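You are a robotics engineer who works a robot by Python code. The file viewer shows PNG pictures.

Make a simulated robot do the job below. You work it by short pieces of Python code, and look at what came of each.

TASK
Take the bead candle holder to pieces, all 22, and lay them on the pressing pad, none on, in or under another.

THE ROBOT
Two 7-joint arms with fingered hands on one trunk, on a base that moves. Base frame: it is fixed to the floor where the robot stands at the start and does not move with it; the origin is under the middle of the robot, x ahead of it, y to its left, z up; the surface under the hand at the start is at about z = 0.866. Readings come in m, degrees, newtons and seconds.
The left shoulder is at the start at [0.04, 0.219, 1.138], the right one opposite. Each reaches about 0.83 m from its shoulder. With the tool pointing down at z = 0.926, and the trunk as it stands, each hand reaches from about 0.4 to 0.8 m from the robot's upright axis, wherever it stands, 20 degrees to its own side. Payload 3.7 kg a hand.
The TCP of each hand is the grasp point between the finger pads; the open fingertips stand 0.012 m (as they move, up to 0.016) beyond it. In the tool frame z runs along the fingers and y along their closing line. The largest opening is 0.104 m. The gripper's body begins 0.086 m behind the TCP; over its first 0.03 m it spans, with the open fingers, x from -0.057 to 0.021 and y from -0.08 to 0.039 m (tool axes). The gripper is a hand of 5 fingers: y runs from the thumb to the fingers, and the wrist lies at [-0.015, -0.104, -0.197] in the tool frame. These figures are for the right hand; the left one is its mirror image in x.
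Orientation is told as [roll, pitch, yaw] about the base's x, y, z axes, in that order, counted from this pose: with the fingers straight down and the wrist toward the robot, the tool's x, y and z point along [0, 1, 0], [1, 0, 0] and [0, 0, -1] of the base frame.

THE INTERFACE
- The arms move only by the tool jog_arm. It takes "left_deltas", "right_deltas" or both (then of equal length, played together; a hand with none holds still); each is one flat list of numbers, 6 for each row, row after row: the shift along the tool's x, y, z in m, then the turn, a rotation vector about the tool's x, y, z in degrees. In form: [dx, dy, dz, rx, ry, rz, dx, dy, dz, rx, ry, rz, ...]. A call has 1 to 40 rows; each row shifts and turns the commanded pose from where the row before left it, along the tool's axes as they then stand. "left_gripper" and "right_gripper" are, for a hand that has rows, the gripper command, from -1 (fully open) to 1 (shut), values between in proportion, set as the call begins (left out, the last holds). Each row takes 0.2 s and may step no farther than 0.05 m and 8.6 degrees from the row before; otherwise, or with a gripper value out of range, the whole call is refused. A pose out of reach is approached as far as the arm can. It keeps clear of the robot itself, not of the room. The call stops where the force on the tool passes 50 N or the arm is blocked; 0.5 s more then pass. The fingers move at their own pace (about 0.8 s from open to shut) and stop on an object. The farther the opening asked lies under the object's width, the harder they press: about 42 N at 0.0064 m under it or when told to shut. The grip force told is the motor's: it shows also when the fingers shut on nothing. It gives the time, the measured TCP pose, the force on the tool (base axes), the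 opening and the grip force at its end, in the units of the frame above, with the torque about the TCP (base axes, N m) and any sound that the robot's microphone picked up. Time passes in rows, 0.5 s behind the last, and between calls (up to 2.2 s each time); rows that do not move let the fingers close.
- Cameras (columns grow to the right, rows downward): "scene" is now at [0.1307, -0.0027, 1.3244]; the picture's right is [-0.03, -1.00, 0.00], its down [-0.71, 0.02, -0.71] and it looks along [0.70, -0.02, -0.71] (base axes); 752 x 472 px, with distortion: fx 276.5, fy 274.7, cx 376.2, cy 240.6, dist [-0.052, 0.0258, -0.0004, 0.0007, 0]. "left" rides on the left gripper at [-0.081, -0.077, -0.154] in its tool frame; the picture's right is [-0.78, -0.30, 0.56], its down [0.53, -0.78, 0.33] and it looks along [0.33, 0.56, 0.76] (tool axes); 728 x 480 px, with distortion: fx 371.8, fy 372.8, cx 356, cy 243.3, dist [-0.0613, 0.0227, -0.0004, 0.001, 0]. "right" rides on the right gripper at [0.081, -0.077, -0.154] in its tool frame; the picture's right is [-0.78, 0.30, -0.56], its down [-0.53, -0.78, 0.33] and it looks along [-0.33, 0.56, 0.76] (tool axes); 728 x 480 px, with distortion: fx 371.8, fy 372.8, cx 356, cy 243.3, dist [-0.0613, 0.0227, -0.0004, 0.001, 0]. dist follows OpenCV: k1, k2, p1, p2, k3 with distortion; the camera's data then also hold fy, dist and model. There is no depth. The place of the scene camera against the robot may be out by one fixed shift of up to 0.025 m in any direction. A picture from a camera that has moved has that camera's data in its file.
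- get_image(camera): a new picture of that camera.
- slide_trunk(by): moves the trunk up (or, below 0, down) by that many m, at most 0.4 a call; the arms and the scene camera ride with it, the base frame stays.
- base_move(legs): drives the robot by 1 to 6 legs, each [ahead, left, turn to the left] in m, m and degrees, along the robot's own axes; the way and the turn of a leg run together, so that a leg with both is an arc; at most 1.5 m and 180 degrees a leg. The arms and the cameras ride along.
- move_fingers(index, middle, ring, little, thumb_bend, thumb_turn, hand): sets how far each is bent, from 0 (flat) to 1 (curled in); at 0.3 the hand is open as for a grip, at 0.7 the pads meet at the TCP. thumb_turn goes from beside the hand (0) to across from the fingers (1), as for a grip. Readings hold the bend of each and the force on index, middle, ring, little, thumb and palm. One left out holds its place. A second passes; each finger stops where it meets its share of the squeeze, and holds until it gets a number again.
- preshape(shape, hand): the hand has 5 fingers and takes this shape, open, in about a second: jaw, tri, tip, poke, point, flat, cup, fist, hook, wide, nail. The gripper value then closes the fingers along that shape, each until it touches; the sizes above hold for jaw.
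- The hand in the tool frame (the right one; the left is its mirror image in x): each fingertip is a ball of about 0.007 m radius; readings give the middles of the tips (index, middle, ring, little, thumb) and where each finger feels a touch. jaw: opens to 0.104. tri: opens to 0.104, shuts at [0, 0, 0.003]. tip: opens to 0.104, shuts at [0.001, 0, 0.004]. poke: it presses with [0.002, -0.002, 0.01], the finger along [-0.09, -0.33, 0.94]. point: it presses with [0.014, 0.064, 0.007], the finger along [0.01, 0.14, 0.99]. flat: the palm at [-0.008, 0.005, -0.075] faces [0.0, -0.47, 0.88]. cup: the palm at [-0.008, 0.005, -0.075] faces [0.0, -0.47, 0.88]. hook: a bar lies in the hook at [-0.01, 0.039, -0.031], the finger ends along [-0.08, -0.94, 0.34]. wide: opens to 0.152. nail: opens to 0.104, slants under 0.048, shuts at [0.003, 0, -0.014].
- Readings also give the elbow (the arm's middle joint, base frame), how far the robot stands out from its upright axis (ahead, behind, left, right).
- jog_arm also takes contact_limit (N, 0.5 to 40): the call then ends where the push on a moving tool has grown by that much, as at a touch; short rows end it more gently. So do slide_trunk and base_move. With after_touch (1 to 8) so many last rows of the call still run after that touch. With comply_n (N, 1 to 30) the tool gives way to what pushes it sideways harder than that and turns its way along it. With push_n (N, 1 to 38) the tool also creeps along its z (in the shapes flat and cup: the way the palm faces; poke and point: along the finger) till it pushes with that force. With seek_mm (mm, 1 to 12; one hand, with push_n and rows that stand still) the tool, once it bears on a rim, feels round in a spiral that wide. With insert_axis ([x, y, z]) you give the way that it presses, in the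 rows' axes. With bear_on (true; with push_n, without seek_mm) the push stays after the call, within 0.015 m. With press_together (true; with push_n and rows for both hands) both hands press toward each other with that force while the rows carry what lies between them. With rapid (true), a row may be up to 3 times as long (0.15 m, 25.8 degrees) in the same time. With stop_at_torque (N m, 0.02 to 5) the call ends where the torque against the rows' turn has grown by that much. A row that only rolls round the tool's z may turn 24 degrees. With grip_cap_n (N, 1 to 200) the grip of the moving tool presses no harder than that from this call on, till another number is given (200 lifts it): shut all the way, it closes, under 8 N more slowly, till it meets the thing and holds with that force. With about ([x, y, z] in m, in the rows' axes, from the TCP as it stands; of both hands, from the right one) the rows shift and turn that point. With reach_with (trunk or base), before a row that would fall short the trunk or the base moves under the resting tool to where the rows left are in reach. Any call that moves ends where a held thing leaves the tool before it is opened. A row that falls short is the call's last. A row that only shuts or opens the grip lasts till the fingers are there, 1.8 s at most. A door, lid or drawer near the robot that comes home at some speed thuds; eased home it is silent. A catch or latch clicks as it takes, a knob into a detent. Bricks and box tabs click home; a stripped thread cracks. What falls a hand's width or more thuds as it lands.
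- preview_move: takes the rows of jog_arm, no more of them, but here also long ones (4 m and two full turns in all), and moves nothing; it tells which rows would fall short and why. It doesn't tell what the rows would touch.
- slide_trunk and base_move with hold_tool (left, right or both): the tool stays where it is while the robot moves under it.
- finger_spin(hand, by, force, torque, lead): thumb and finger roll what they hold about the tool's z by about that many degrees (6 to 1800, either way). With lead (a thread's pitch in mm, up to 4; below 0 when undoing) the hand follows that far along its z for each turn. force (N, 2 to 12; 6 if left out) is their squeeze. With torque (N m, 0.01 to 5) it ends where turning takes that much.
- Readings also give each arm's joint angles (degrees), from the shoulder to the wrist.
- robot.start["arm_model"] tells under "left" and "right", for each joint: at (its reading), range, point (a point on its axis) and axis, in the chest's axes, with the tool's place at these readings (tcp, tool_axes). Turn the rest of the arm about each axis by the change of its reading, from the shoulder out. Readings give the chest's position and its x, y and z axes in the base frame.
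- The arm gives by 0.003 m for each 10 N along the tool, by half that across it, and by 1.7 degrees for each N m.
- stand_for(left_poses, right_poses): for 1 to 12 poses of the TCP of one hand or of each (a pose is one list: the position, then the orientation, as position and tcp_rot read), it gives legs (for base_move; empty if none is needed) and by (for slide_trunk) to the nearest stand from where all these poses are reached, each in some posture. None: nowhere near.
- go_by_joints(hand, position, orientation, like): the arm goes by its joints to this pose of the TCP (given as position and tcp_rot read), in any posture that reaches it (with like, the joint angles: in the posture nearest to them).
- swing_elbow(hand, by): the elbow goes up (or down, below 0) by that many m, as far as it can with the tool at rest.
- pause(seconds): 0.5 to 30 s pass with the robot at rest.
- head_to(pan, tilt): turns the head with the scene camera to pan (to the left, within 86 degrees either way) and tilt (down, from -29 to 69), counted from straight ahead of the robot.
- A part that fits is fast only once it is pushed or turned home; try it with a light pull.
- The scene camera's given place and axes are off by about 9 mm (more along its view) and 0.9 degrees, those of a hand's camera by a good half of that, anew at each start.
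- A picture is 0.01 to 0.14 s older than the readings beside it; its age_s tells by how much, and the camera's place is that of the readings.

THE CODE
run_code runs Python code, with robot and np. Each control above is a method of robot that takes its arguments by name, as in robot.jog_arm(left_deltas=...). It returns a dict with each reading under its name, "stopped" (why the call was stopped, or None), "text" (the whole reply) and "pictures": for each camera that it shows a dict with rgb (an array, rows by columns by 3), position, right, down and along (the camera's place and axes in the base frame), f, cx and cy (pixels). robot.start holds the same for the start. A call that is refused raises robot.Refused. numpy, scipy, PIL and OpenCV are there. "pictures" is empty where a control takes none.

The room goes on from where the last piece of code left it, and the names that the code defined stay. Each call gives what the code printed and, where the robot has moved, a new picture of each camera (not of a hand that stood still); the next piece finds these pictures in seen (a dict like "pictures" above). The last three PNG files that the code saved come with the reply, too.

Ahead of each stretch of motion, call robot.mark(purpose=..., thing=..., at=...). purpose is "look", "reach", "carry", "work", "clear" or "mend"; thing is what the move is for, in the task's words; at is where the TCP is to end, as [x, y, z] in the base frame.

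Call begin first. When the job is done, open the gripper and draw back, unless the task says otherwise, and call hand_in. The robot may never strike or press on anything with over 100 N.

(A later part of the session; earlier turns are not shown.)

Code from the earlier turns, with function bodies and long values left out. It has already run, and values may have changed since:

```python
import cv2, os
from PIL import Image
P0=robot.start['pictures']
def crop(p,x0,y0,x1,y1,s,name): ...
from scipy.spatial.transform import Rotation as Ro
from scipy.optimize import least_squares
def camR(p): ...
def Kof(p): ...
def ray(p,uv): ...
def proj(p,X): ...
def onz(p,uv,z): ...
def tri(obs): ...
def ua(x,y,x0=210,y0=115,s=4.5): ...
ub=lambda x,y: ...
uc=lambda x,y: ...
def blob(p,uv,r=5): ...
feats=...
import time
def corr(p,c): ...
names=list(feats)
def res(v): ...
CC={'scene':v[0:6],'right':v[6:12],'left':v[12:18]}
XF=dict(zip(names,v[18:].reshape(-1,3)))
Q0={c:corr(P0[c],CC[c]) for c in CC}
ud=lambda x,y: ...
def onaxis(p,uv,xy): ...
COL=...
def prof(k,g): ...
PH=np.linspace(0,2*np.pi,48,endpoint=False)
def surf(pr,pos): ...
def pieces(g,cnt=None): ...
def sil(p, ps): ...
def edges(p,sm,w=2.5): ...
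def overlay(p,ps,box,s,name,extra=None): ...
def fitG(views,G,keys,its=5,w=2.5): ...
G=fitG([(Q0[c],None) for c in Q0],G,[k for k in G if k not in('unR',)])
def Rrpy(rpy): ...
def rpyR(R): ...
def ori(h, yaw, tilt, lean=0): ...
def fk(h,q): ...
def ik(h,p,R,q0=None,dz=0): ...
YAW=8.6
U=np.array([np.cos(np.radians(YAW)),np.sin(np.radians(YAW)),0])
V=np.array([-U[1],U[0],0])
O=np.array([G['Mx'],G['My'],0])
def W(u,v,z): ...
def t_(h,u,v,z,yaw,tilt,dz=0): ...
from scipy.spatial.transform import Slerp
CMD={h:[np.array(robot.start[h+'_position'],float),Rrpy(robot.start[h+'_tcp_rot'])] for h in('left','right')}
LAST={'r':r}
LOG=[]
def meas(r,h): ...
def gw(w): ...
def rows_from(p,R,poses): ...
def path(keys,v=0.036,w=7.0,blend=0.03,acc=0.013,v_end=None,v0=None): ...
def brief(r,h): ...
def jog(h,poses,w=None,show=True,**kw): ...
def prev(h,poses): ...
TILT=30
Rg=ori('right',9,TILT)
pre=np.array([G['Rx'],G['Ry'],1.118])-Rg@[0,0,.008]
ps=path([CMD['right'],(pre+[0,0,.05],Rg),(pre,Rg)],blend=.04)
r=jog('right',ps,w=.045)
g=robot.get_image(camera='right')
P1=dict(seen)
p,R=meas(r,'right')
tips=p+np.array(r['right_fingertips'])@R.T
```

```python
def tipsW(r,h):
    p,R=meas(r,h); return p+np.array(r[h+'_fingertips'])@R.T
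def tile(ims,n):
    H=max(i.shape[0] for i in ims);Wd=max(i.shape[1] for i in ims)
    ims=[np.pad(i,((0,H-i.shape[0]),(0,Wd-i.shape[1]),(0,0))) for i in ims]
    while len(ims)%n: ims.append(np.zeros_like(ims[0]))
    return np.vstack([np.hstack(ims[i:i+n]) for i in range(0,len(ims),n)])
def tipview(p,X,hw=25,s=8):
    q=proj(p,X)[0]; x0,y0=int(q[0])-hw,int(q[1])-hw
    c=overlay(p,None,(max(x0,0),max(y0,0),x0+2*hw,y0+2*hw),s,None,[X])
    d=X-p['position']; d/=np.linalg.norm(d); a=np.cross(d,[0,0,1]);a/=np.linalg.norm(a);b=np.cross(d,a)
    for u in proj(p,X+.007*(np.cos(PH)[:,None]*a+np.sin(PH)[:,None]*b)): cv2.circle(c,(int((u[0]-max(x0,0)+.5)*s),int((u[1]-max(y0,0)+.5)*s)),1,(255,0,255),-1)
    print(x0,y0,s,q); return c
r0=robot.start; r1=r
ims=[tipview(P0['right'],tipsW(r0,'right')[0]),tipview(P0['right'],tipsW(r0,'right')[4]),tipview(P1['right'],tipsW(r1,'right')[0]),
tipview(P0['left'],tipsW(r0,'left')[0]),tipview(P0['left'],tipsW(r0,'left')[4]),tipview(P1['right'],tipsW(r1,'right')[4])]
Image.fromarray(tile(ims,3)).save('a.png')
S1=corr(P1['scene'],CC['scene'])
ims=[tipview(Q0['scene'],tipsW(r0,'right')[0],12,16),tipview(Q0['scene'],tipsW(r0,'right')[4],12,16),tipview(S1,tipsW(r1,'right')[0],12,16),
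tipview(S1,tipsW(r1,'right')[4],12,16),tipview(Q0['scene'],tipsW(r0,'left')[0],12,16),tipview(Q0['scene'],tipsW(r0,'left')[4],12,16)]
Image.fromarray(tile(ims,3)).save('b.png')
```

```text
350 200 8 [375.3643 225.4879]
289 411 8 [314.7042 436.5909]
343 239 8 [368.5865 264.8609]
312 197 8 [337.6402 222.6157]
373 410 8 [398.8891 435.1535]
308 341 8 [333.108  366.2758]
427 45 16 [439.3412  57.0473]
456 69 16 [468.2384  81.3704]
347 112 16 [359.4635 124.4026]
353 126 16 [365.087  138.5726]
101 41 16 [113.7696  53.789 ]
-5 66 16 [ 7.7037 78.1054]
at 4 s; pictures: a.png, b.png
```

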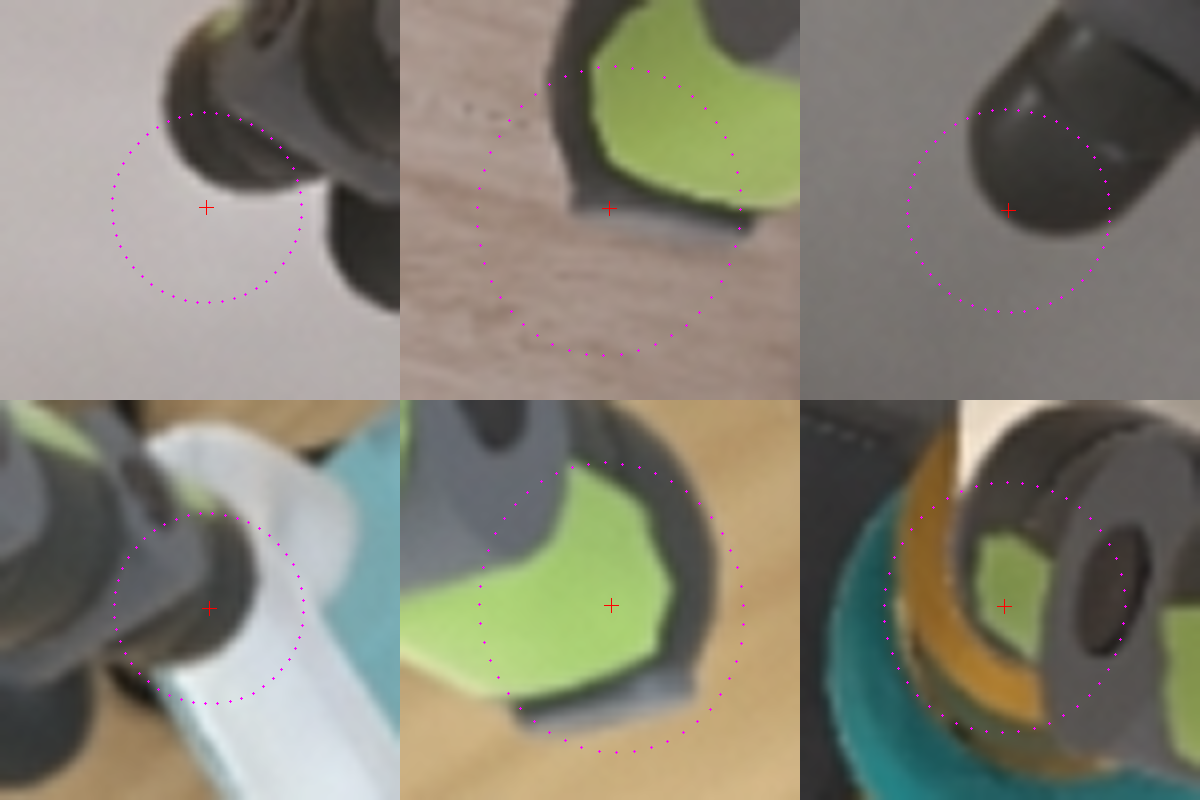

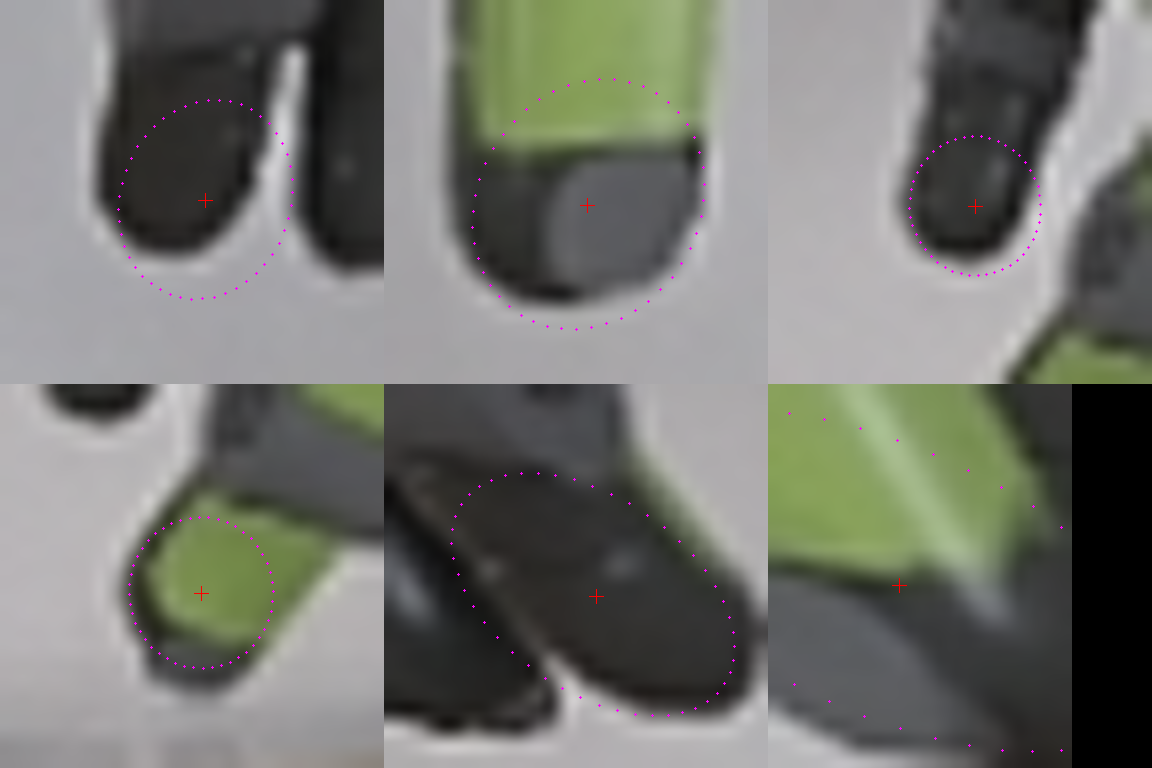

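```python
def handmask(h,extra=None):
    m=np.zeros((480,728),np.uint8)
    poly=np.array([(355,250),(400,190),(470,148),(520,152),(728,260),(728,480),(560,480),(505,375),(430,412),(385,402),(335,392),(320,360),(335,333),(385,335),(395,290),(360,275)])
    if h=='left': poly=np.c_[712-poly[:,0],poly[:,1]]; poly[poly[:,0]<0,0]=0
    cv2.fillPoly(m,[poly.astype(np.int32)],1); return cv2.dilate(m,np.ones((7,7),np.uint8))>0
VIEWS=[dict(cam=c,p=dict(P0[c]),cnt=None,f={k:np.array(f[c]) for k,f in feats.items() if c in f and not k.startswith('top')}) for c in P0]
p_=dict(P1['right']); p_['mask']=handmask('right')
VIEWS.append(dict(cam='right',p=p_,cnt=None,f={'rivFL':np.array(blob(p_,(219,185),4)),'rivNL':np.array(blob(p_,(49,428),7)),'baseNL':np.array(ua(122,742,130,200,4)),'baseNR':np.array(ua(882,1040,130,200,4))}))
TIPS=[(VIEWS[1],tipsW(r0,'right')[0],(380.8,212.6),4.5),(VIEWS[3],tipsW(r1,'right')[0],(374.8,256.8),4.5),(VIEWS[2],tipsW(r0,'left')[0],(333.1,219.1),4.5),
 (VIEWS[0],tipsW(r0,'right')[0],ua(180,172,427,45,16),2),(VIEWS[0],tipsW(r0,'left')[0],ua(235,212,101,41,16),2),(VIEWS[0],tipsW(r1,'right')[0],ua(196,198,347,112,16),1.3),(VIEWS[0],tipsW(r1,'right')[4],ua(205,212,353,126,16),1.5)]
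print([v['cam'] for v in VIEWS])
FN=[k for k in names if not k.startswith('top')]
EXTRA=[]
def vcam(v,C=None):
    C=CC if C is None else C
    return corr(corr(v['p'],C[v['cam']]),v.get('d',np.zeros(6)))
def BA(keys,its=3,w=2.5):
    global G,CC
    for it in range(its):
        D=[]
        for v in VIEWS:
            p=vcam(v); ps=pieces(G,v['cnt'])
            if not ps: D.append(None); continue
            sm=sil(p,ps); e,ok=edges(p,sm,w); sm=[s for s,o in zip(sm,ok) if o]
            off=np.r_[0,np.cumsum([len(x[3]) for x in ps])]
            D.append((np.array([off[s[0]]+s[1] for s in sm]),np.array([off[s[0]]+s[2] for s in sm]),np.array([s[3] for s in sm])[:,None],np.array([s[4] for s in sm]),e[ok]))
        nk=len(keys);nf=len(FN)*3
        v0=np.r_[CC['scene'],CC['right'],CC['left'],[G[k] for k in keys],np.concatenate([XF[k] for k in FN]),np.concatenate([v.get('d',np.zeros(6)) for v in VIEWS])]
        def un(x):
            C={'scene':x[0:6],'right':x[6:12],'left':x[12:18]}; g=dict(G); g.update(zip(keys,x[18:18+nk]))
            return C,g,dict(zip(FN,x[18+nk:18+nk+nf].reshape(-1,3))),x[18+nk+nf:].reshape(-1,6)
        def rs(x):
            C,g,X,dd=un(x); r=[]; cams={}
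            for v,d,dv in zip(VIEWS,D,dd):
                p=corr(corr(v['p'],C[v['cam']]),dv); cams[id(v)]=p
                if d is not None:
                    a,b,t,n,e=d; A=np.concatenate([y[3] for y in pieces(g,v['cnt'])])
                    q=((proj(p,A[a]*(1-t)+A[b]*t)-e)*n).sum(1)/.6
                    r.append(.3*np.sign(q)*np.sqrt(2*(np.sqrt(1+q*q)-1)))
                for k,uv in v['f'].items(): r.append((proj(p,X[k])[0]-uv)/(0.5 if k.startswith('riv') else 1.5))
                r.append(dv[:3]/.0004); r.append(dv[3:]/np.radians(.12))
            for v,Xt,uv,sg in TIPS: r.append((proj(cams[id(v)],Xt)[0]-uv)/sg)
            r+= [C['scene'][:3]/0.013,C['scene'][3:]/np.radians(.55)]
            for c in('right','left'): r+=[C[c][:3]/0.003,C[c][3:]/np.radians(.3)]
            z=np.array([X[k][2] for k in FN if k.startswith('riv')]); r.append((z-z.mean())/.0003)
            r.append((np.array([X[k][2] for k in FN if k.startswith('base')])-g['zb'])/.0008)
            r.append((x[18:18+nk]-v0[18:18+nk])/.01)
            for f in EXTRA: r.append(np.atleast_1d(f(g,X,C)))
            return np.concatenate(r)
        s=least_squares(rs,v0,x_scale=.001,max_nfev=12)
        CC,G,X,dd=un(s.x); XF.update(X)
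        for v,dv in zip(VIEWS,dd): v['d']=dv
    sd=np.sqrt(np.diag(np.linalg.inv(s.jac.T@s.jac)))
    print('cost',s.cost)
    for c in CC: print(c,CC[c][:3]*1000,np.degrees(CC[c][3:]))
    print({k:(round(float(G[k]),4),round(float(e)*1000,1)) for k,e in zip(keys,sd[18:])})
    print({k:np.round(XF[k],4).tolist() for k in FN})
    print('tips',[np.round(proj(vcam(v),Xt)[0]-uv,1).tolist() for v,Xt,uv,sg in TIPS])
KEYS=[k for k in G if k!='unR']
t0=time.time(); BA(KEYS); print(time.time()-t0)
_=overlay(vcam(VIEWS[3]),pieces(G),(130,200,450,470),4,'a.png',tipsW(r1,'right'))
```

```text
['scene', 'right', 'left', 'right']
cost 46.330642106150734
scene [10.2419 11.041  -1.3458] [-0.3142  0.2236  0.2599]
right [-2.5447  2.2312 -2.3044] [-0.281  -0.2054  0.3494]
left [ 2.9751 -0.2227 -0.1735] [-0.3082 -0.0209  0.0696]
{'zb': (0.8943, 2.7), 'dR': (0.0222, 0.2), 'dh': (0.0138, 1.0), 'drc': (0.005, 1.5), 'bR': (0.018, 0.2), 'bh': (0.0345, 0.5), 'cR': (0.0146, 0.2), 'ch': (0.0295, 0.9), 'kR': (0.0202, 0.3), 'kh': (0.0255, 0.6), 'kr': (0.01, 2.3), 'kb': (0.0009, 1.0), 'uR': (0.0153, 0.2), 'uh': (0.0204, 1.3), 'un': (0.0101, 0.9), 'nR': (0.0105, 0.1), 'nh': (0.0441, 2.7), 'nt': (0.0043, 2.5), 'ntr': (0.0073, 2.2), 'Lx': (0.5403, 1.5), 'Ly': (0.1342, 0.9), 'Mx': (0.5506, 1.6), 'My': (0.0648, 0.8), 'Rx': (0.5611, 1.7), 'Ry': (-0.0046, 0.9)}
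{'rivFL': [0.7521, 0.2935, 0.8714], 'rivFR': [0.8158, -0.1328, 0.8714], 'rivNL': [0.4057, 0.242, 0.8713], 'rivNR': [0.4683, -0.1839, 0.8713], 'baseNL': [0.4899, 0.1607, 0.8943], 'baseFL': [0.579, 0.1746, 0.8944], 'baseNR': [0.5189, -0.044, 0.8943], 'baseFR': [0.6118, -0.0311, 0.8943]}
tips [[-0.5, 6.7], [0.2, 2.2], [-0.4, 1.6], [1.0, 0.5], [-1.3, -0.2], [0.4, -0.3], [-0.5, -1.1]]
24.31404685974121
at 4 s; pictures: a.png
```

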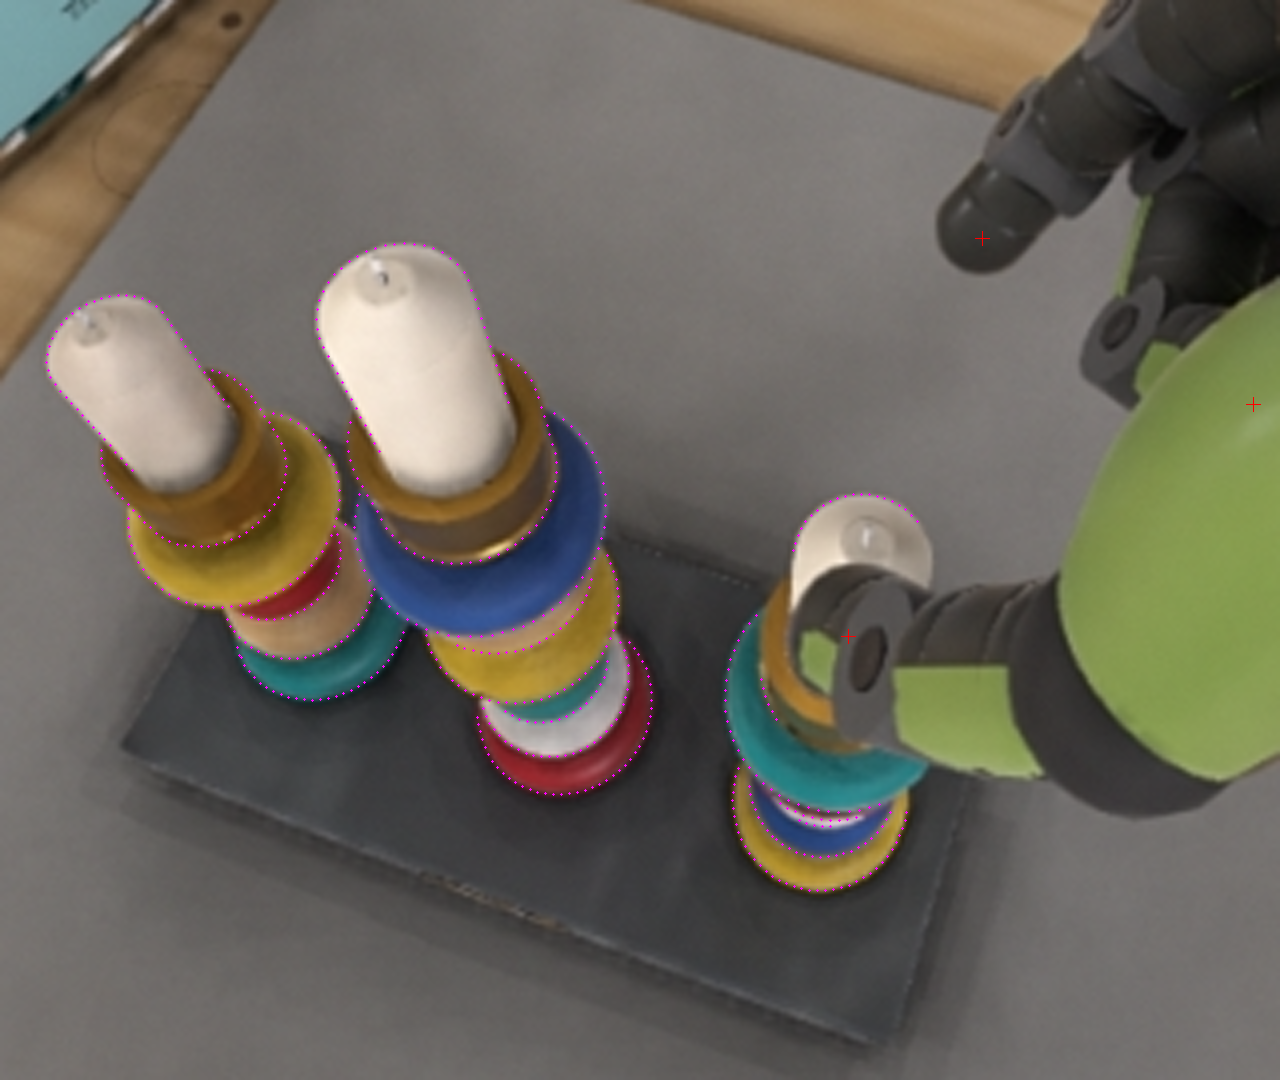

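```python
def setframe():
    global U,V,O,YAW,ZP,PADB
    d=(XF['rivFL']-XF['rivNL']+XF['rivFR']-XF['rivNR']); YAW=np.degrees(np.arctan2(d[1],d[0]))
    U=np.array([np.cos(np.radians(YAW)),np.sin(np.radians(YAW)),0]);V=np.array([-U[1],U[0],0]); O=np.array([G['Mx'],G['My'],0]); ZP=XF['rivFL'][2]
def UV(X): X=np.r_[X[:2],0]-O; return np.array([X@U,X@V])
setframe(); print(YAW,{k:UV(XF[k]) for k in FN})
S0=vcam(VIEWS[0])
for n,uv in dict(FL=(190,352),FR=(905,275),NL=(75,888),NR=(1131,722)).items(): print(n,UV(onz(S0,ua(*uv),ZP)))
print('iron',[UV(onz(S0,uv,ZP+.01)) for uv in [(241,186),(236,205),(215,238),(195,262)]])
PADB=(-.133,.242,-.246,.207)
PZ=np.array([0.0005,0,0.0037])
def hsph(h,w):
    yi=w/2+.007; s=[(0,yi,.004,.007),(.002,yi+.004,-.006,.0075),(.003,yi+.007,-.017,.0085),(.005,yi+.008,-.03,.0085),(.006,yi+.008,-.043,.0095),(.009,(yi+.033)/2,-.062,.01),(.011,.025,-.082,.012),
       (0,-yi,.003,.008),(0,-yi-.011,-.012,.011),(0,-.75*yi-.023,-.028,.01),(0,-.5*yi-.033,-.045,.013),(0,-.047,-.065,.015),(0,-.045,-.085,.018)]
    for x,off in((-.009,0),(-.027,.006),(-.045,.016)):
        s+=[(x,.031,-.04-off,.0095),(x,.02,-.032-off,.009),(x,.006,-.027-off,.009),(x,-.005,-.046-off,.008),(x,.028,-.07,.012)]
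    for x in(.001,-.037):
        for y,z in((.019,-.095),(-.005,-.1),(-.03,-.105),(-.06,-.112)): s.append((x,y,z,.021))
    s+=[(-.015,-.066,-.147,.04),(-.015,-.104,-.197,.055),(.081,-.077,-.154,.028),(.05,-.09,-.17,.015)]
    s=np.array(s)
    if h=='left': s[:,0]*=-1
    return s
DIM={'disc':(.0223,.014),'ball':(.018,.0345),'cyl':(.0148,.0295),'bic':(.0202,.0255),'cup':(.0153,.0305),'candle':(.0105,.066)}
GH={'disc':.009,'ball':.0175,'cyl':.017,'bic':.0128,'cup':.021,'candle':.046} # pinch height over the piece's bottom
def cyl_d(C,obs):
    dr=np.linalg.norm(C[:,None,:2]-obs[None,:,:2],axis=2)-obs[None,:,2]
    dz=np.maximum(C[:,None,2]-obs[None,:,4],obs[None,:,3]-C[:,None,2])
    return np.where((dr>0)&(dz>0),np.hypot(dr,dz),np.maximum(dr,dz))-C[:,None,3]
def handW(h,pin,R,w):
    s=hsph(h,w); return np.c_[pin+(s[:,:3]-PZ)@R.T,s[:,3]]
def base_d(C):
    q=np.c_[(C[:,:3]-O)@U,(C[:,:3]-O)@V]; d=np.c_[np.abs(q)-[.047,.105],C[:,2]-G['zb']]
    return np.linalg.norm(np.maximum(d,0),axis=1)+np.minimum(d.max(1),0)-C[:,3]
def rodtop(c): return [p for p in pieces(G) if p[0]==c and p[2]=='cup'][0][4]+.014
def colobs(cnt,skip=None):
    o=[(G[p[0]+'x'],G[p[0]+'y'],DIM[p[2]][0],p[4],p[4]+p[5]+(.006 if p[2]=='candle' else 0)) for p in pieces(G,cnt) if p[0]!=skip]
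    return o+[(G[c+'x'],G[c+'y'],.004,G['zb'],rodtop(c)) for c in COL if c!=skip]
SEQ=[('right','R',i) for i in range(6,-1,-1)]+[('right','M',i) for i in(7,6,5)]+[('left','L',i) for i in range(5,-1,-1)]+[('left','M',i) for i in range(4,-1,-1)]
def gyaw(h,c,i): return YAW if c!='M' else (YAW+65 if h=='left' else YAW-30)
def pinch_z(c,i):
    p=[p for p in pieces(G) if p[0]==c and p[1]==i][0]
    return p[4]+(GH[p[2]] if p[2]!='candle' else .028)
cnt={c:len(COL[c]) for c in COL}; PRE=[]
for h,c,i in SEQ:
    k=COL[c][i]; cnt[c]-=1; w=2*DIM[k][0]+.014
    C=handW(h,np.array([G[c+'x'],G[c+'y'],pinch_z(c,i)]),ori(h,gyaw(h,c,i),TILT),w)
    print(h,c,k,'grasp clr %.3f own rod %.3f base %.3f'%(cyl_d(C,np.array(colobs(cnt,c))).min(),cyl_d(C,np.array([(G[c+'x'],G[c+'y'],.004,G['zb'],rodtop(c))])).min(),base_d(C).min()))
    PRE.append((h,c,k,w,C,np.array(colobs(cnt)),gyaw(h,c,i)))
```

```text
8.409732478680983 {'rivFL': array([0.2328, 0.1968]), 'rivFR': array([ 0.2335, -0.2342]), 'rivNL': array([-0.1174,  0.1965]), 'rivNR': array([-0.1178, -0.2339]), 'baseNL': array([-0.046 ,  0.1038]), 'baseFL': array([0.0441, 0.1045]), 'baseNR': array([-0.0473, -0.1029]), 'baseFR': array([ 0.0466, -0.1038])}
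FL [0.2429 0.2079]
FR [ 0.2431 -0.2467]
NL [-0.1344  0.2078]
NR [-0.1331 -0.2459]
iron [array([0.2679, 0.2376]), array([0.1801, 0.2368]), array([0.062 , 0.2642]), array([-0.0059,  0.2906])]
right R candle grasp clr 0.050 own rod 0.041 base 0.168
right R cup grasp clr 0.046 own rod 0.018 base 0.131
right R disc grasp clr 0.052 own rod 0.012 base 0.105
right R bic grasp clr 0.050 own rod 0.011 base 0.083
right R cyl grasp clr 0.050 own rod 0.011 base 0.058
right R ball grasp clr 0.050 own rod 0.011 base 0.024
right R disc grasp clr 0.049 own rod 0.011 base 0.001
right M candle grasp clr 0.057 own rod 0.041 base 0.203
right M cup grasp clr 0.043 own rod 0.018 base 0.165
right M disc grasp clr 0.031 own rod 0.012 base 0.139
left L candle grasp clr 0.050 own rod 0.042 base 0.143
left L cup grasp clr 0.049 own rod 0.018 base 0.106
left L disc grasp clr 0.051 own rod 0.011 base 0.080
left L cyl grasp clr 0.049 own rod 0.010 base 0.058
left L ball grasp clr 0.050 own rod 0.010 base 0.024
left L disc grasp clr 0.049 own rod 0.010 base 0.002
left M ball grasp clr 0.028 own rod 0.010 base 0.114
left M bic grasp clr 0.020 own rod 0.010 base 0.083
left M cyl grasp clr 0.016 own rod 0.010 base 0.058
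left M ball grasp clr 0.013 own rod 0.010 base 0.024
left M disc grasp clr 0.009 own rod 0.010 base 0.002
at 4 s; pictures: none, as the robot has not moved
```

```python
SH={'right':np.array([.042,-.219,1.138]),'left':np.array([.042,.219,1.138])}
def forearm(h,wr):
    s=SH[h]; d=wr-s; D=np.linalg.norm(d); a,b=.318,.294; Dc=min(D,.605)
    x=(a*a-b*b+Dc*Dc)/(2*Dc); rr=np.sqrt(max(a*a-x*x,0)); e=d/D
    o=np.cross([0,0,1],e); o/=np.linalg.norm(o); o*= (1 if h=='left' else -1); dn=np.array([0,0,-1.])+e*e[2]
    el=s+e*x+rr*(o*np.cos(.45)+dn*np.sin(.45))
    return np.array([np.r_[wr+(el-wr)*t,.06] for t in(.2,.4,.6,.8)]),D
def evalL(X,verbose=False,start=0,fixed=None):
    cost=0; placed=[]
    for n,(h,c,k,w,Cg,obs,gy) in enumerate(PRE):
        u,v,yw=X[n]; R_,H=DIM[k]; P=W(u,v,ZP)
        me=(P[0],P[1],R_,ZP,ZP+H)
        if n>=start:
            R=ori(h,yw,TILT); pin=P+[0,0,GH[k]]; C=handW(h,pin,R,w)
            wr=pin+R@(np.array([-.015 if h=='right' else .015,-.104,-.197])-PZ); FA,D=forearm(h,wr)
            d1=min(cyl_d(C,obs).min()-.01,cyl_d(FA,obs).min()-.015); d2=base_d(C).min()
            d3=dg=gap=.1
            if placed:
                pl=np.array(placed); tall=np.where(pl[:,4]-ZP>.05,.012,np.where(pl[:,4]-ZP>.03,.005,0))
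                d3=(cyl_d(C,pl)-tall).min(); dg=(cyl_d(Cg,pl)-tall).min(); gap=(np.linalg.norm(pl[:,:2]-P[:2],axis=1)-pl[:,2]-R_).min()
            ex={'ball':.035,'candle':.035,'cup':.015,'bic':.01}.get(k,0)
            eg=min(u-PADB[0]-ex,PADB[1]-u,v-PADB[2]-ex,PADB[3]-v-ex*.4)-R_
            gb=np.linalg.norm(np.maximum(np.abs([u,v])-[.047,.105],0))-R_ if (abs(u)>.047 or abs(v)>.105) else -R_-min(.047-abs(u),.105-abs(v))
            f=lambda d,t:(max(0,t-d)/.01)**2
            yr=(yw-YAW)*(1 if h=='left' else -1)
            cost+=f(d1,.025)+f(d2,.018)+f(d3,.022)+f(dg,.025)+f(gap,.028)+2*f(eg,.018)+2*f(gb,.02)+2*f(.578-D,0)+f(D-.36,0)+.25*((yw-gy)/45)**2+(max(0,yr-70)/8)**2+(max(0,-yr-35)/8)**2+2*np.hypot(u,v)
            if verbose: print(n,h,c,k,'uv %.3f %.3f yaw %.0f'%(u,v,yw),'col %.3f base %.3f placed %.3f grasp %.3f gap %.3f edge %.3f gb %.3f D %.3f'%(d1,d2,d3,dg,gap,eg,gb,D))
        placed.append(me)
    return cost
from scipy.optimize import minimize
X=np.array([(.17,-.085,9),(.16,-.145,9),(.15,-.21,9),(.09,-.14,9),(.08,-.205,9),(.02,-.15,9),(.01,-.21,9),(-.05,-.15,0),(-.095,-.10,0),(-.085,-.21,0),
 (.18,.035,9),(.18,.10,9),(.18,.17,9),(.105,.10,9),(.11,.165,9),(.04,.17,9),(-.02,.16,40),(-.09,.16,60),(-.095,.09,70),(-.08,.03,70),(-.092,-.035,70)],float)
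sc=np.array([.01,.01,12.])
t0=time.time(); print(evalL(X),time.time()-t0)
def optL(X,start=0,it=25):
    def fx(x):
        Y=X.copy(); Y[start:]=x.reshape(-1,3)*sc; return evalL(Y,start=start)
    s=minimize(fx,(X[start:]/sc).ravel(),method='L-BFGS-B',options=dict(maxiter=it,eps=1e-3))
    Y=X.copy(); Y[start:]=s.x.reshape(-1,3)*sc; return Y,s.fun
X1,c1=optL(X); print(c1,time.time()-t0); evalL(X1,True)
def drawL(X,name='a.png'):
    im=np.full((800,960,3),255,np.uint8); f=lambda u,v:(int((.225-v)*1950),int((.255-u)*1950))
    cv2.rectangle(im,f(PADB[0],PADB[2]),f(PADB[1],PADB[3]),(180,180,180),-1); cv2.rectangle(im,f(-.047,-.105),f(.047,.105),(70,70,70),-1)
    for n,(h,c,k,*_) in enumerate(PRE):
        u,v,yw=X[n]; cv2.circle(im,f(u,v),int(DIM[k][0]*1950),(220,90,90) if h=='right' else (90,90,220),-1)
        a=np.radians(yw-YAW); L_=DIM[k][0]+.02; cv2.line(im,f(u-L_*np.cos(a),v-L_*np.sin(a)),f(u+L_*np.cos(a),v+L_*np.sin(a)),(0,120,0),1)
        cv2.putText(im,'%d %s'%(n,k),(f(u,v)[0]-30,f(u,v)[1]+5),0,.55,(0,0,0),1)
    Image.fromarray(im).save(name)
drawL(X1)
```

```text
282.6336908029917 0.02867436408996582
30.081217835799677 40.06583547592163
0 right R candle uv 0.156 -0.065 yaw -3 col 0.022 base 0.070 placed 0.100 grasp 0.100 gap 0.100 edge 0.076 gb 0.098 D 0.580
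1 right R cup uv 0.182 -0.141 yaw -30 col 0.025 base 0.082 placed 0.025 grasp 0.130 gap 0.055 edge 0.045 gb 0.124 D 0.581
2 right R disc uv 0.175 -0.207 yaw -25 col 0.099 base 0.107 placed 0.032 grasp 0.110 gap 0.029 edge 0.017 gb 0.141 D 0.578
3 right R bic uv 0.103 -0.111 yaw 16 col 0.034 base 0.013 placed 0.016 grasp 0.101 gap 0.039 edge 0.104 gb 0.036 D 0.568
4 right R cyl uv 0.098 -0.215 yaw 5 col 0.114 base 0.104 placed 0.020 grasp 0.083 gap 0.040 edge 0.016 gb 0.107 D 0.551
5 right R ball uv 0.069 -0.160 yaw -15 col 0.038 base 0.035 placed 0.008 grasp 0.060 gap 0.021 edge 0.033 gb 0.041 D 0.481
6 right R disc uv 0.016 -0.207 yaw -6 col 0.102 base 0.086 placed 0.019 grasp 0.022 gap 0.031 edge 0.016 gb 0.080 D 0.450
7 right M candle uv 0.003 -0.149 yaw -34 col 0.042 base 0.028 placed 0.021 grasp 0.195 gap 0.028 edge 0.052 gb 0.033 D 0.400
8 right M cup uv -0.085 -0.136 yaw 6 col 0.066 base 0.027 placed 0.020 grasp 0.148 gap 0.063 edge 0.018 gb 0.034 D 0.363
9 right M disc uv -0.092 -0.203 yaw 5 col 0.126 base 0.094 placed 0.038 grasp 0.125 gap 0.030 edge 0.019 gb 0.086 D 0.368
10 left L candle uv 0.180 0.034 yaw 9 col 0.036 base 0.093 placed 0.068 grasp 0.188 gap 0.081 edge 0.052 gb 0.122 D 0.564
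11 left L cup uv 0.205 0.094 yaw 14 col 0.072 base 0.103 placed 0.027 grasp 0.141 gap 0.040 edge 0.022 gb 0.143 D 0.577
12 left L disc uv 0.202 0.164 yaw 20 col 0.121 base 0.110 placed 0.046 grasp 0.125 gap 0.033 edge 0.018 gb 0.143 D 0.566
13 left L cyl uv 0.117 0.072 yaw 7 col 0.033 base 0.020 placed 0.020 grasp 0.126 gap 0.048 edge 0.110 gb 0.055 D 0.504
14 left L ball uv 0.137 0.131 yaw -3 col 0.079 base 0.054 placed 0.018 grasp 0.067 gap 0.030 edge 0.044 gb 0.076 D 0.544
15 left L disc uv 0.082 0.168 yaw 49 col 0.040 base 0.027 placed 0.036 grasp 0.055 gap 0.026 edge 0.017 gb 0.050 D 0.422
16 left M ball uv 0.018 0.142 yaw -13 col 0.056 base 0.018 placed 0.019 grasp 0.115 gap 0.028 edge 0.033 gb 0.019 D 0.454
17 left M bic uv -0.047 0.156 yaw 87 col 0.051 base 0.007 placed 0.043 grasp 0.098 gap 0.028 edge 0.027 gb 0.031 D 0.350
18 left M cyl uv -0.085 0.092 yaw 88 col 0.066 base 0.029 placed 0.020 grasp 0.091 gap 0.040 edge 0.033 gb 0.023 D 0.354
19 left M ball uv -0.078 0.010 yaw 82 col 0.040 base 0.014 placed 0.021 grasp 0.055 gap 0.049 edge 0.002 gb 0.013 D 0.397
20 left M disc uv -0.095 -0.073 yaw 58 col 0.056 base 0.016 placed 0.012 grasp 0.007 gap 0.026 edge 0.015 gb 0.026 D 0.394
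at 4 s; pictures: a.png
```

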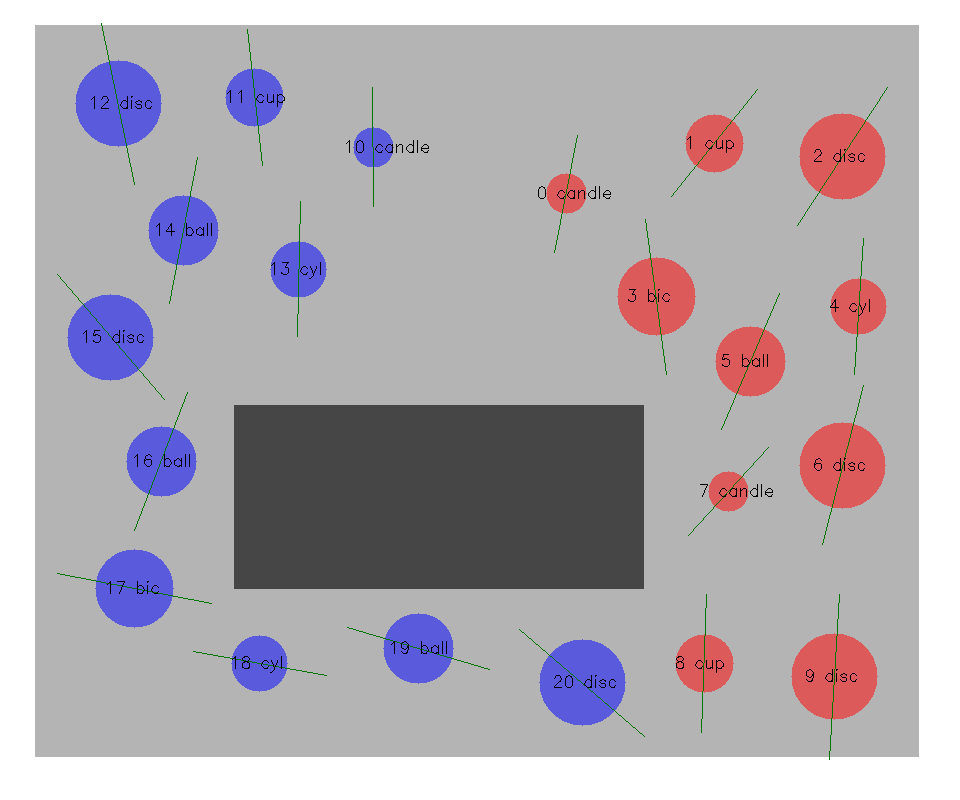

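```python
def mkpre():
    global PRE
    cnt={c:len(COL[c]) for c in COL}; PRE=[]
    for h,c,i in SEQ:
        k=COL[c][i]; cnt[c]-=1; w=2*DIM[k][0]+.014
        C=handW(h,np.array([G[c+'x'],G[c+'y'],pinch_z(c,i)]),ori(h,gyaw(h,c,i),TILT),w)
        PRE.append((h,c,k,w,C,np.array(colobs(cnt)),gyaw(h,c,i)))
        d=cyl_d(C,np.array(colobs(cnt,c))).min()
        if d<.03: print(h,c,k,'%.3f'%d)
def gyaw(h,c,i): return (0 if h=='right' else YAW+5) if c!='M' else (YAW+(72 if i<3 else 55) if h=='left' else 0)
SEQ=[('right','R',6),('right','M',7),('right','R',5),('right','M',6),('right','R',4),('right','M',5)]+[('right','R',i) for i in range(3,-1,-1)]+[('left','L',i) for i in range(5,-1,-1)]+[('left','M',i) for i in range(4,-1,-1)]
mkpre()
Xa=np.array([(.145,-.045,0),(.17,-.10,-20),(.18,-.155,-25),(.175,-.213,-25),(.10,-.125,9),(.10,-.205,0),(.03,-.205,0),(-.035,-.21,0),(.02,-.145,-20),(-.09,-.15,0),
 (.19,.03,9),(.205,.094,14),(.202,.164,20),(.135,.175,9),(.125,.095,9),(.065,.168,40),(.105,.025,20),(-.09,.16,60),(-.09,.09,80),(-.01,.148,20),(-.092,.0,80)],float)
Xb=Xa.copy(); Xb[13:]=[(.135,.175,9),(.13,.10,9),(.07,.168,40),(.005,.15,10),(-.06,.165,50),(-.09,.10,80),(.11,.02,20),(-.092,-.01,80)]
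Xb[6:10]=[(.03,-.205,0),(-.09,-.10,-10),(.0,-.148,0),(-.08,-.2,0)]
for Xi in(Xa,Xb):
    Y,c1=optL(Xi,it=25); print(c1); evalL(Y,True); Xi[:]=Y
drawL(Xa,'a.png');drawL(Xb,'b.png')
```

```text
right M disc 0.025
left M bic 0.018
left M cyl 0.017
left M ball 0.013
left M disc 0.009
33.70940740190333
0 right R candle uv 0.124 -0.036 yaw 13 col 0.020 base 0.045 placed 0.100 grasp 0.100 gap 0.100 edge 0.108 gb 0.066 D 0.579
1 right M candle uv 0.166 -0.089 yaw -9 col 0.030 base 0.079 placed 0.017 grasp 0.172 gap 0.047 edge 0.066 gb 0.108 D 0.581
2 right R cup uv 0.170 -0.142 yaw -15 col 0.061 base 0.077 placed 0.018 grasp 0.113 gap 0.028 edge 0.057 gb 0.113 D 0.580
3 right M cup uv 0.175 -0.200 yaw -23 col 0.095 base 0.110 placed 0.020 grasp 0.138 gap 0.027 edge 0.016 gb 0.144 D 0.578
4 right R disc uv 0.084 -0.127 yaw 13 col 0.035 base 0.018 placed 0.015 grasp 0.091 gap 0.050 edge 0.097 gb 0.020 D 0.544
5 right M disc uv 0.115 -0.205 yaw -41 col 0.061 base 0.065 placed 0.016 grasp 0.113 gap 0.023 edge 0.019 gb 0.098 D 0.514
6 right R bic uv 0.046 -0.200 yaw -36 col 0.050 base 0.059 placed 0.020 grasp 0.081 gap 0.027 edge 0.015 gb 0.075 D 0.445
7 right R cyl uv -0.022 -0.214 yaw -28 col 0.095 base 0.082 placed 0.027 grasp 0.076 gap 0.034 edge 0.017 gb 0.094 D 0.383
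8 right R ball uv 0.021 -0.147 yaw -14 col 0.026 base 0.023 placed 0.003 grasp 0.058 gap 0.020 edge 0.046 gb 0.024 D 0.435
9 right R disc uv -0.094 -0.158 yaw 4 col 0.087 base 0.050 placed 0.022 grasp 0.004 gap 0.054 edge 0.017 gb 0.048 D 0.356
10 left L candle uv 0.193 0.027 yaw 10 col 0.032 base 0.105 placed 0.044 grasp 0.154 gap 0.073 edge 0.039 gb 0.135 D 0.576
11 left L cup uv 0.207 0.089 yaw 24 col 0.052 base 0.102 placed 0.025 grasp 0.131 gap 0.037 edge 0.020 gb 0.144 D 0.565
12 left L disc uv 0.203 0.154 yaw 19 col 0.117 base 0.107 placed 0.042 grasp 0.117 gap 0.028 edge 0.017 gb 0.141 D 0.568
13 left L cyl uv 0.136 0.175 yaw 20 col 0.090 base 0.074 placed 0.018 grasp 0.116 gap 0.033 edge 0.017 gb 0.099 D 0.500
14 left L ball uv 0.119 0.070 yaw 6 col 0.032 base 0.019 placed 0.020 grasp 0.106 gap 0.057 edge 0.105 gb 0.054 D 0.508
15 left L disc uv 0.073 0.167 yaw 59 col 0.034 base 0.019 placed 0.022 grasp 0.048 gap 0.026 edge 0.017 gb 0.045 D 0.417
16 left M ball uv 0.117 0.014 yaw -17 col 0.033 base 0.024 placed -0.002 grasp 0.117 gap 0.019 edge 0.107 gb 0.052 D 0.562
17 left M bic uv -0.043 0.169 yaw 88 col 0.051 base 0.013 placed 0.086 grasp 0.100 gap 0.074 edge 0.014 gb 0.044 D 0.350
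18 left M cyl uv -0.085 0.067 yaw 83 col 0.060 base 0.023 placed 0.049 grasp 0.093 gap 0.075 edge 0.033 gb 0.023 D 0.357
19 left M ball uv 0.009 0.141 yaw 33 col 0.039 base 0.015 placed 0.009 grasp 0.045 gap 0.021 edge 0.034 gb 0.018 D 0.358
20 left M disc uv -0.091 -0.020 yaw 74 col 0.057 base 0.022 placed 0.021 grasp 0.027 gap 0.050 edge 0.020 gb 0.022 D 0.394
26.84063191080768
0 right R candle uv 0.120 -0.038 yaw 15 col 0.021 base 0.042 placed 0.100 grasp 0.100 gap 0.100 edge 0.111 gb 0.063 D 0.579
1 right M candle uv 0.168 -0.093 yaw -12 col 0.026 base 0.081 placed 0.018 grasp 0.171 gap 0.052 edge 0.064 gb 0.110 D 0.579
2 right R cup uv 0.169 -0.144 yaw -14 col 0.063 base 0.076 placed 0.018 grasp 0.110 gap 0.026 edge 0.058 gb 0.113 D 0.579
3 right M cup uv 0.171 -0.199 yaw -19 col 0.095 base 0.108 placed 0.020 grasp 0.137 gap 0.024 edge 0.016 gb 0.141 D 0.579
4 right R disc uv 0.077 -0.133 yaw 10 col 0.035 base 0.021 placed 0.020 grasp 0.088 gap 0.055 edge 0.091 gb 0.018 D 0.531
5 right M disc uv 0.102 -0.205 yaw -26 col 0.064 base 0.069 placed 0.020 grasp 0.112 gap 0.031 edge 0.019 gb 0.091 D 0.506
6 right R bic uv 0.021 -0.200 yaw -16 col 0.078 base 0.074 placed 0.021 grasp 0.077 gap 0.038 edge 0.015 gb 0.075 D 0.437
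7 right R cyl uv -0.103 -0.127 yaw 13 col 0.051 base 0.026 placed 0.062 grasp 0.072 gap 0.110 edge 0.015 gb 0.046 D 0.359
8 right R ball uv -0.026 -0.144 yaw -16 col 0.042 base 0.020 placed 0.010 grasp 0.058 gap 0.035 edge 0.049 gb 0.021 D 0.386
9 right R disc uv -0.080 -0.199 yaw -0 col 0.122 base 0.093 placed 0.032 grasp 0.003 gap 0.037 edge 0.024 gb 0.078 D 0.369
10 left L candle uv 0.206 0.031 yaw 17 col 0.025 base 0.115 placed 0.053 grasp 0.153 gap 0.088 edge 0.026 gb 0.148 D 0.579
11 left L cup uv 0.205 0.089 yaw 14 col 0.069 base 0.103 placed 0.033 grasp 0.131 gap 0.033 edge 0.021 gb 0.143 D 0.578
12 left L disc uv 0.204 0.154 yaw 19 col 0.117 base 0.108 placed 0.040 grasp 0.117 gap 0.027 edge 0.016 gb 0.142 D 0.569
13 left L cyl uv 0.136 0.175 yaw 21 col 0.090 base 0.074 placed 0.019 grasp 0.116 gap 0.034 edge 0.017 gb 0.099 D 0.499
14 left L ball uv 0.111 0.118 yaw 13 col 0.042 base 0.017 placed 0.002 grasp 0.106 gap 0.030 edge 0.057 gb 0.047 D 0.486
15 left L disc uv 0.077 0.170 yaw 58 col 0.037 base 0.023 placed 0.020 grasp 0.049 gap 0.022 edge 0.014 gb 0.050 D 0.419
16 left M ball uv 0.021 0.139 yaw -7 col 0.056 base 0.018 placed 0.018 grasp 0.115 gap 0.024 edge 0.036 gb 0.016 D 0.441
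17 left M bic uv -0.031 0.169 yaw 85 col 0.047 base 0.012 placed 0.029 grasp 0.100 gap 0.022 edge 0.013 gb 0.044 D 0.353
18 left M cyl uv -0.082 0.075 yaw 84 col 0.060 base 0.020 placed 0.048 grasp 0.096 gap 0.072 edge 0.037 gb 0.020 D 0.356
19 left M ball uv 0.111 0.020 yaw -17 col 0.034 base 0.019 placed 0.017 grasp 0.047 gap 0.030 edge 0.113 gb 0.046 D 0.557
20 left M disc uv -0.091 -0.011 yaw 78 col 0.061 base 0.024 placed 0.020 grasp 0.029 gap 0.049 edge 0.019 gb 0.022 D 0.395
at 4 s; pictures: a.png, b.png
```

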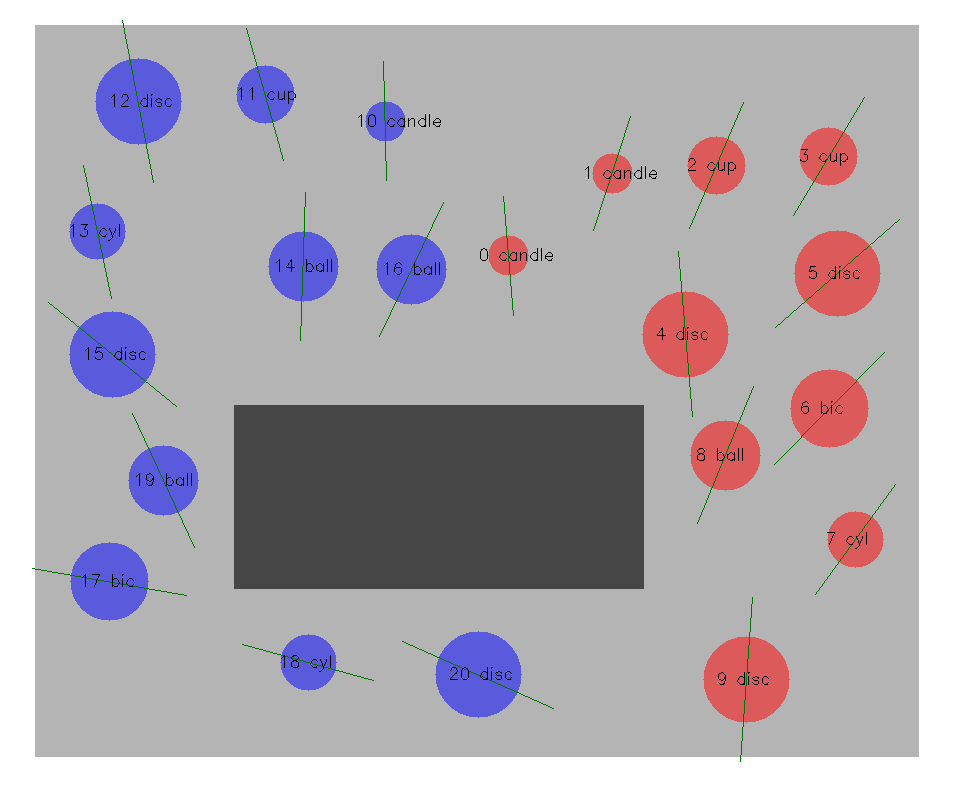

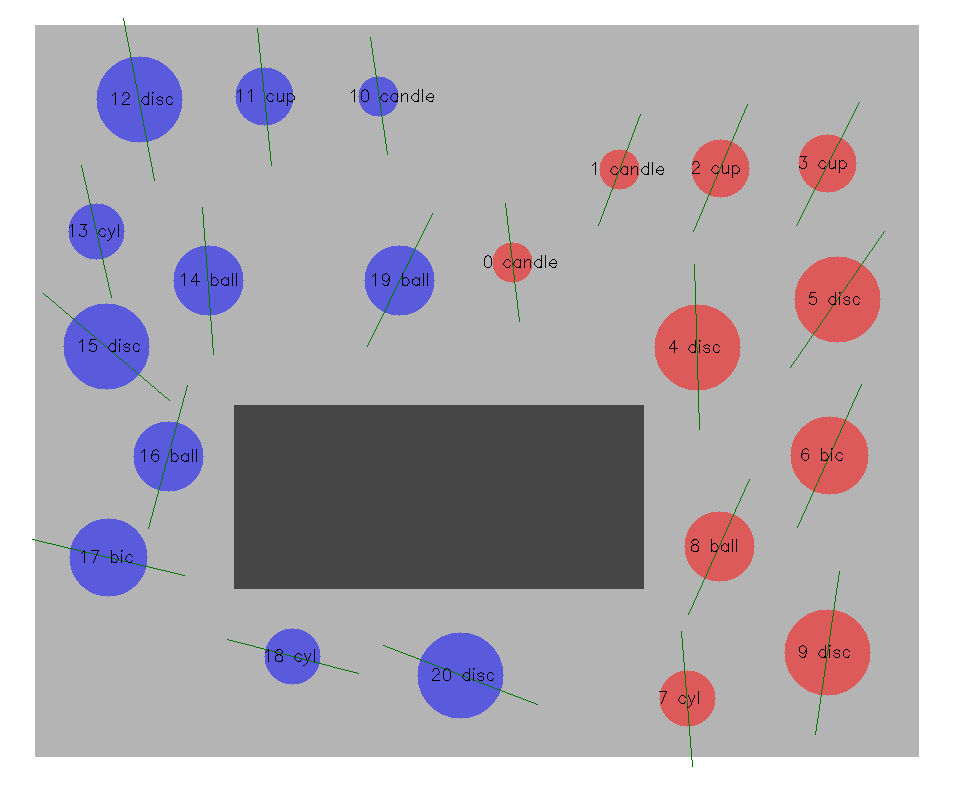

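```python
def tcp(pin,R): return np.asarray(pin,float)-R@PZ
def pinch(r,h):
    t=tipsW(r,h); return (t[0]+t[4])/2
def sync(h,r=None):
    p,R=meas(r or LAST['r'],h); CMD[h][0]=p
h='right'; sync(h)
Rg=ori(h,9,TILT)
tgt=np.array([G['Rx'],G['Ry'],pinch_z('R',6)]); print(tgt)
robot.mark(purpose='reach',thing='right candle',at=list(tcp(tgt,Rg)))
r=jog(h,path([CMD[h],(tcp(tgt+[0,0,.03],Rg),Rg),(tcp(tgt,Rg),Rg)],v=.02,acc=.008)); r2=r
print(pinch(r,h)-tgt)
P2={c:robot.get_image(camera=c)['pictures'][c] for c in('right','scene','left')}
overlay(corr(P2['right'],CC['right']),pieces(G),(200,200,460,440),4,'a.png',tipsW(r,h))
overlay(corr(P2['left'],CC['left']),None,(620,0,728,140),7,'c.png',tipsW(r,h))
_=overlay(corr(P2['scene'],CC['scene']),None,(320,100,420,200),9,'b.png',tipsW(r,h))
```

```text
[ 0.5611 -0.0046  1.0699]
t 5.4 stop None | p [ 0.5615 -0.0074  1.0717] rot [30.1, 0.1, 9.0] dcmd [ 0.1 -0.5 -1.2] [ 0.08  0.11 -0.  ] 
   F [-0.3, -0.1, 0.4] T [0.0, 0.0, -0.02] w 0.0449 gf 0.1 ff [0.1, 0.0, 0.0, 0.0, 0.0, 0.1] 
   tips [0.0001 0.03   0.0043] [ 0.0009 -0.0293  0.0031] q [86.4, 30.1, -66.3, 92.0, 73.4, -67.6, 62.1]
   >> right joints allow a turn about the tool's z of: [110.0, -110.0]
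[ 0.0004 -0.0005 -0.0012]
at 5 s; pictures: scene, right, a.png, c.png, b.png
```

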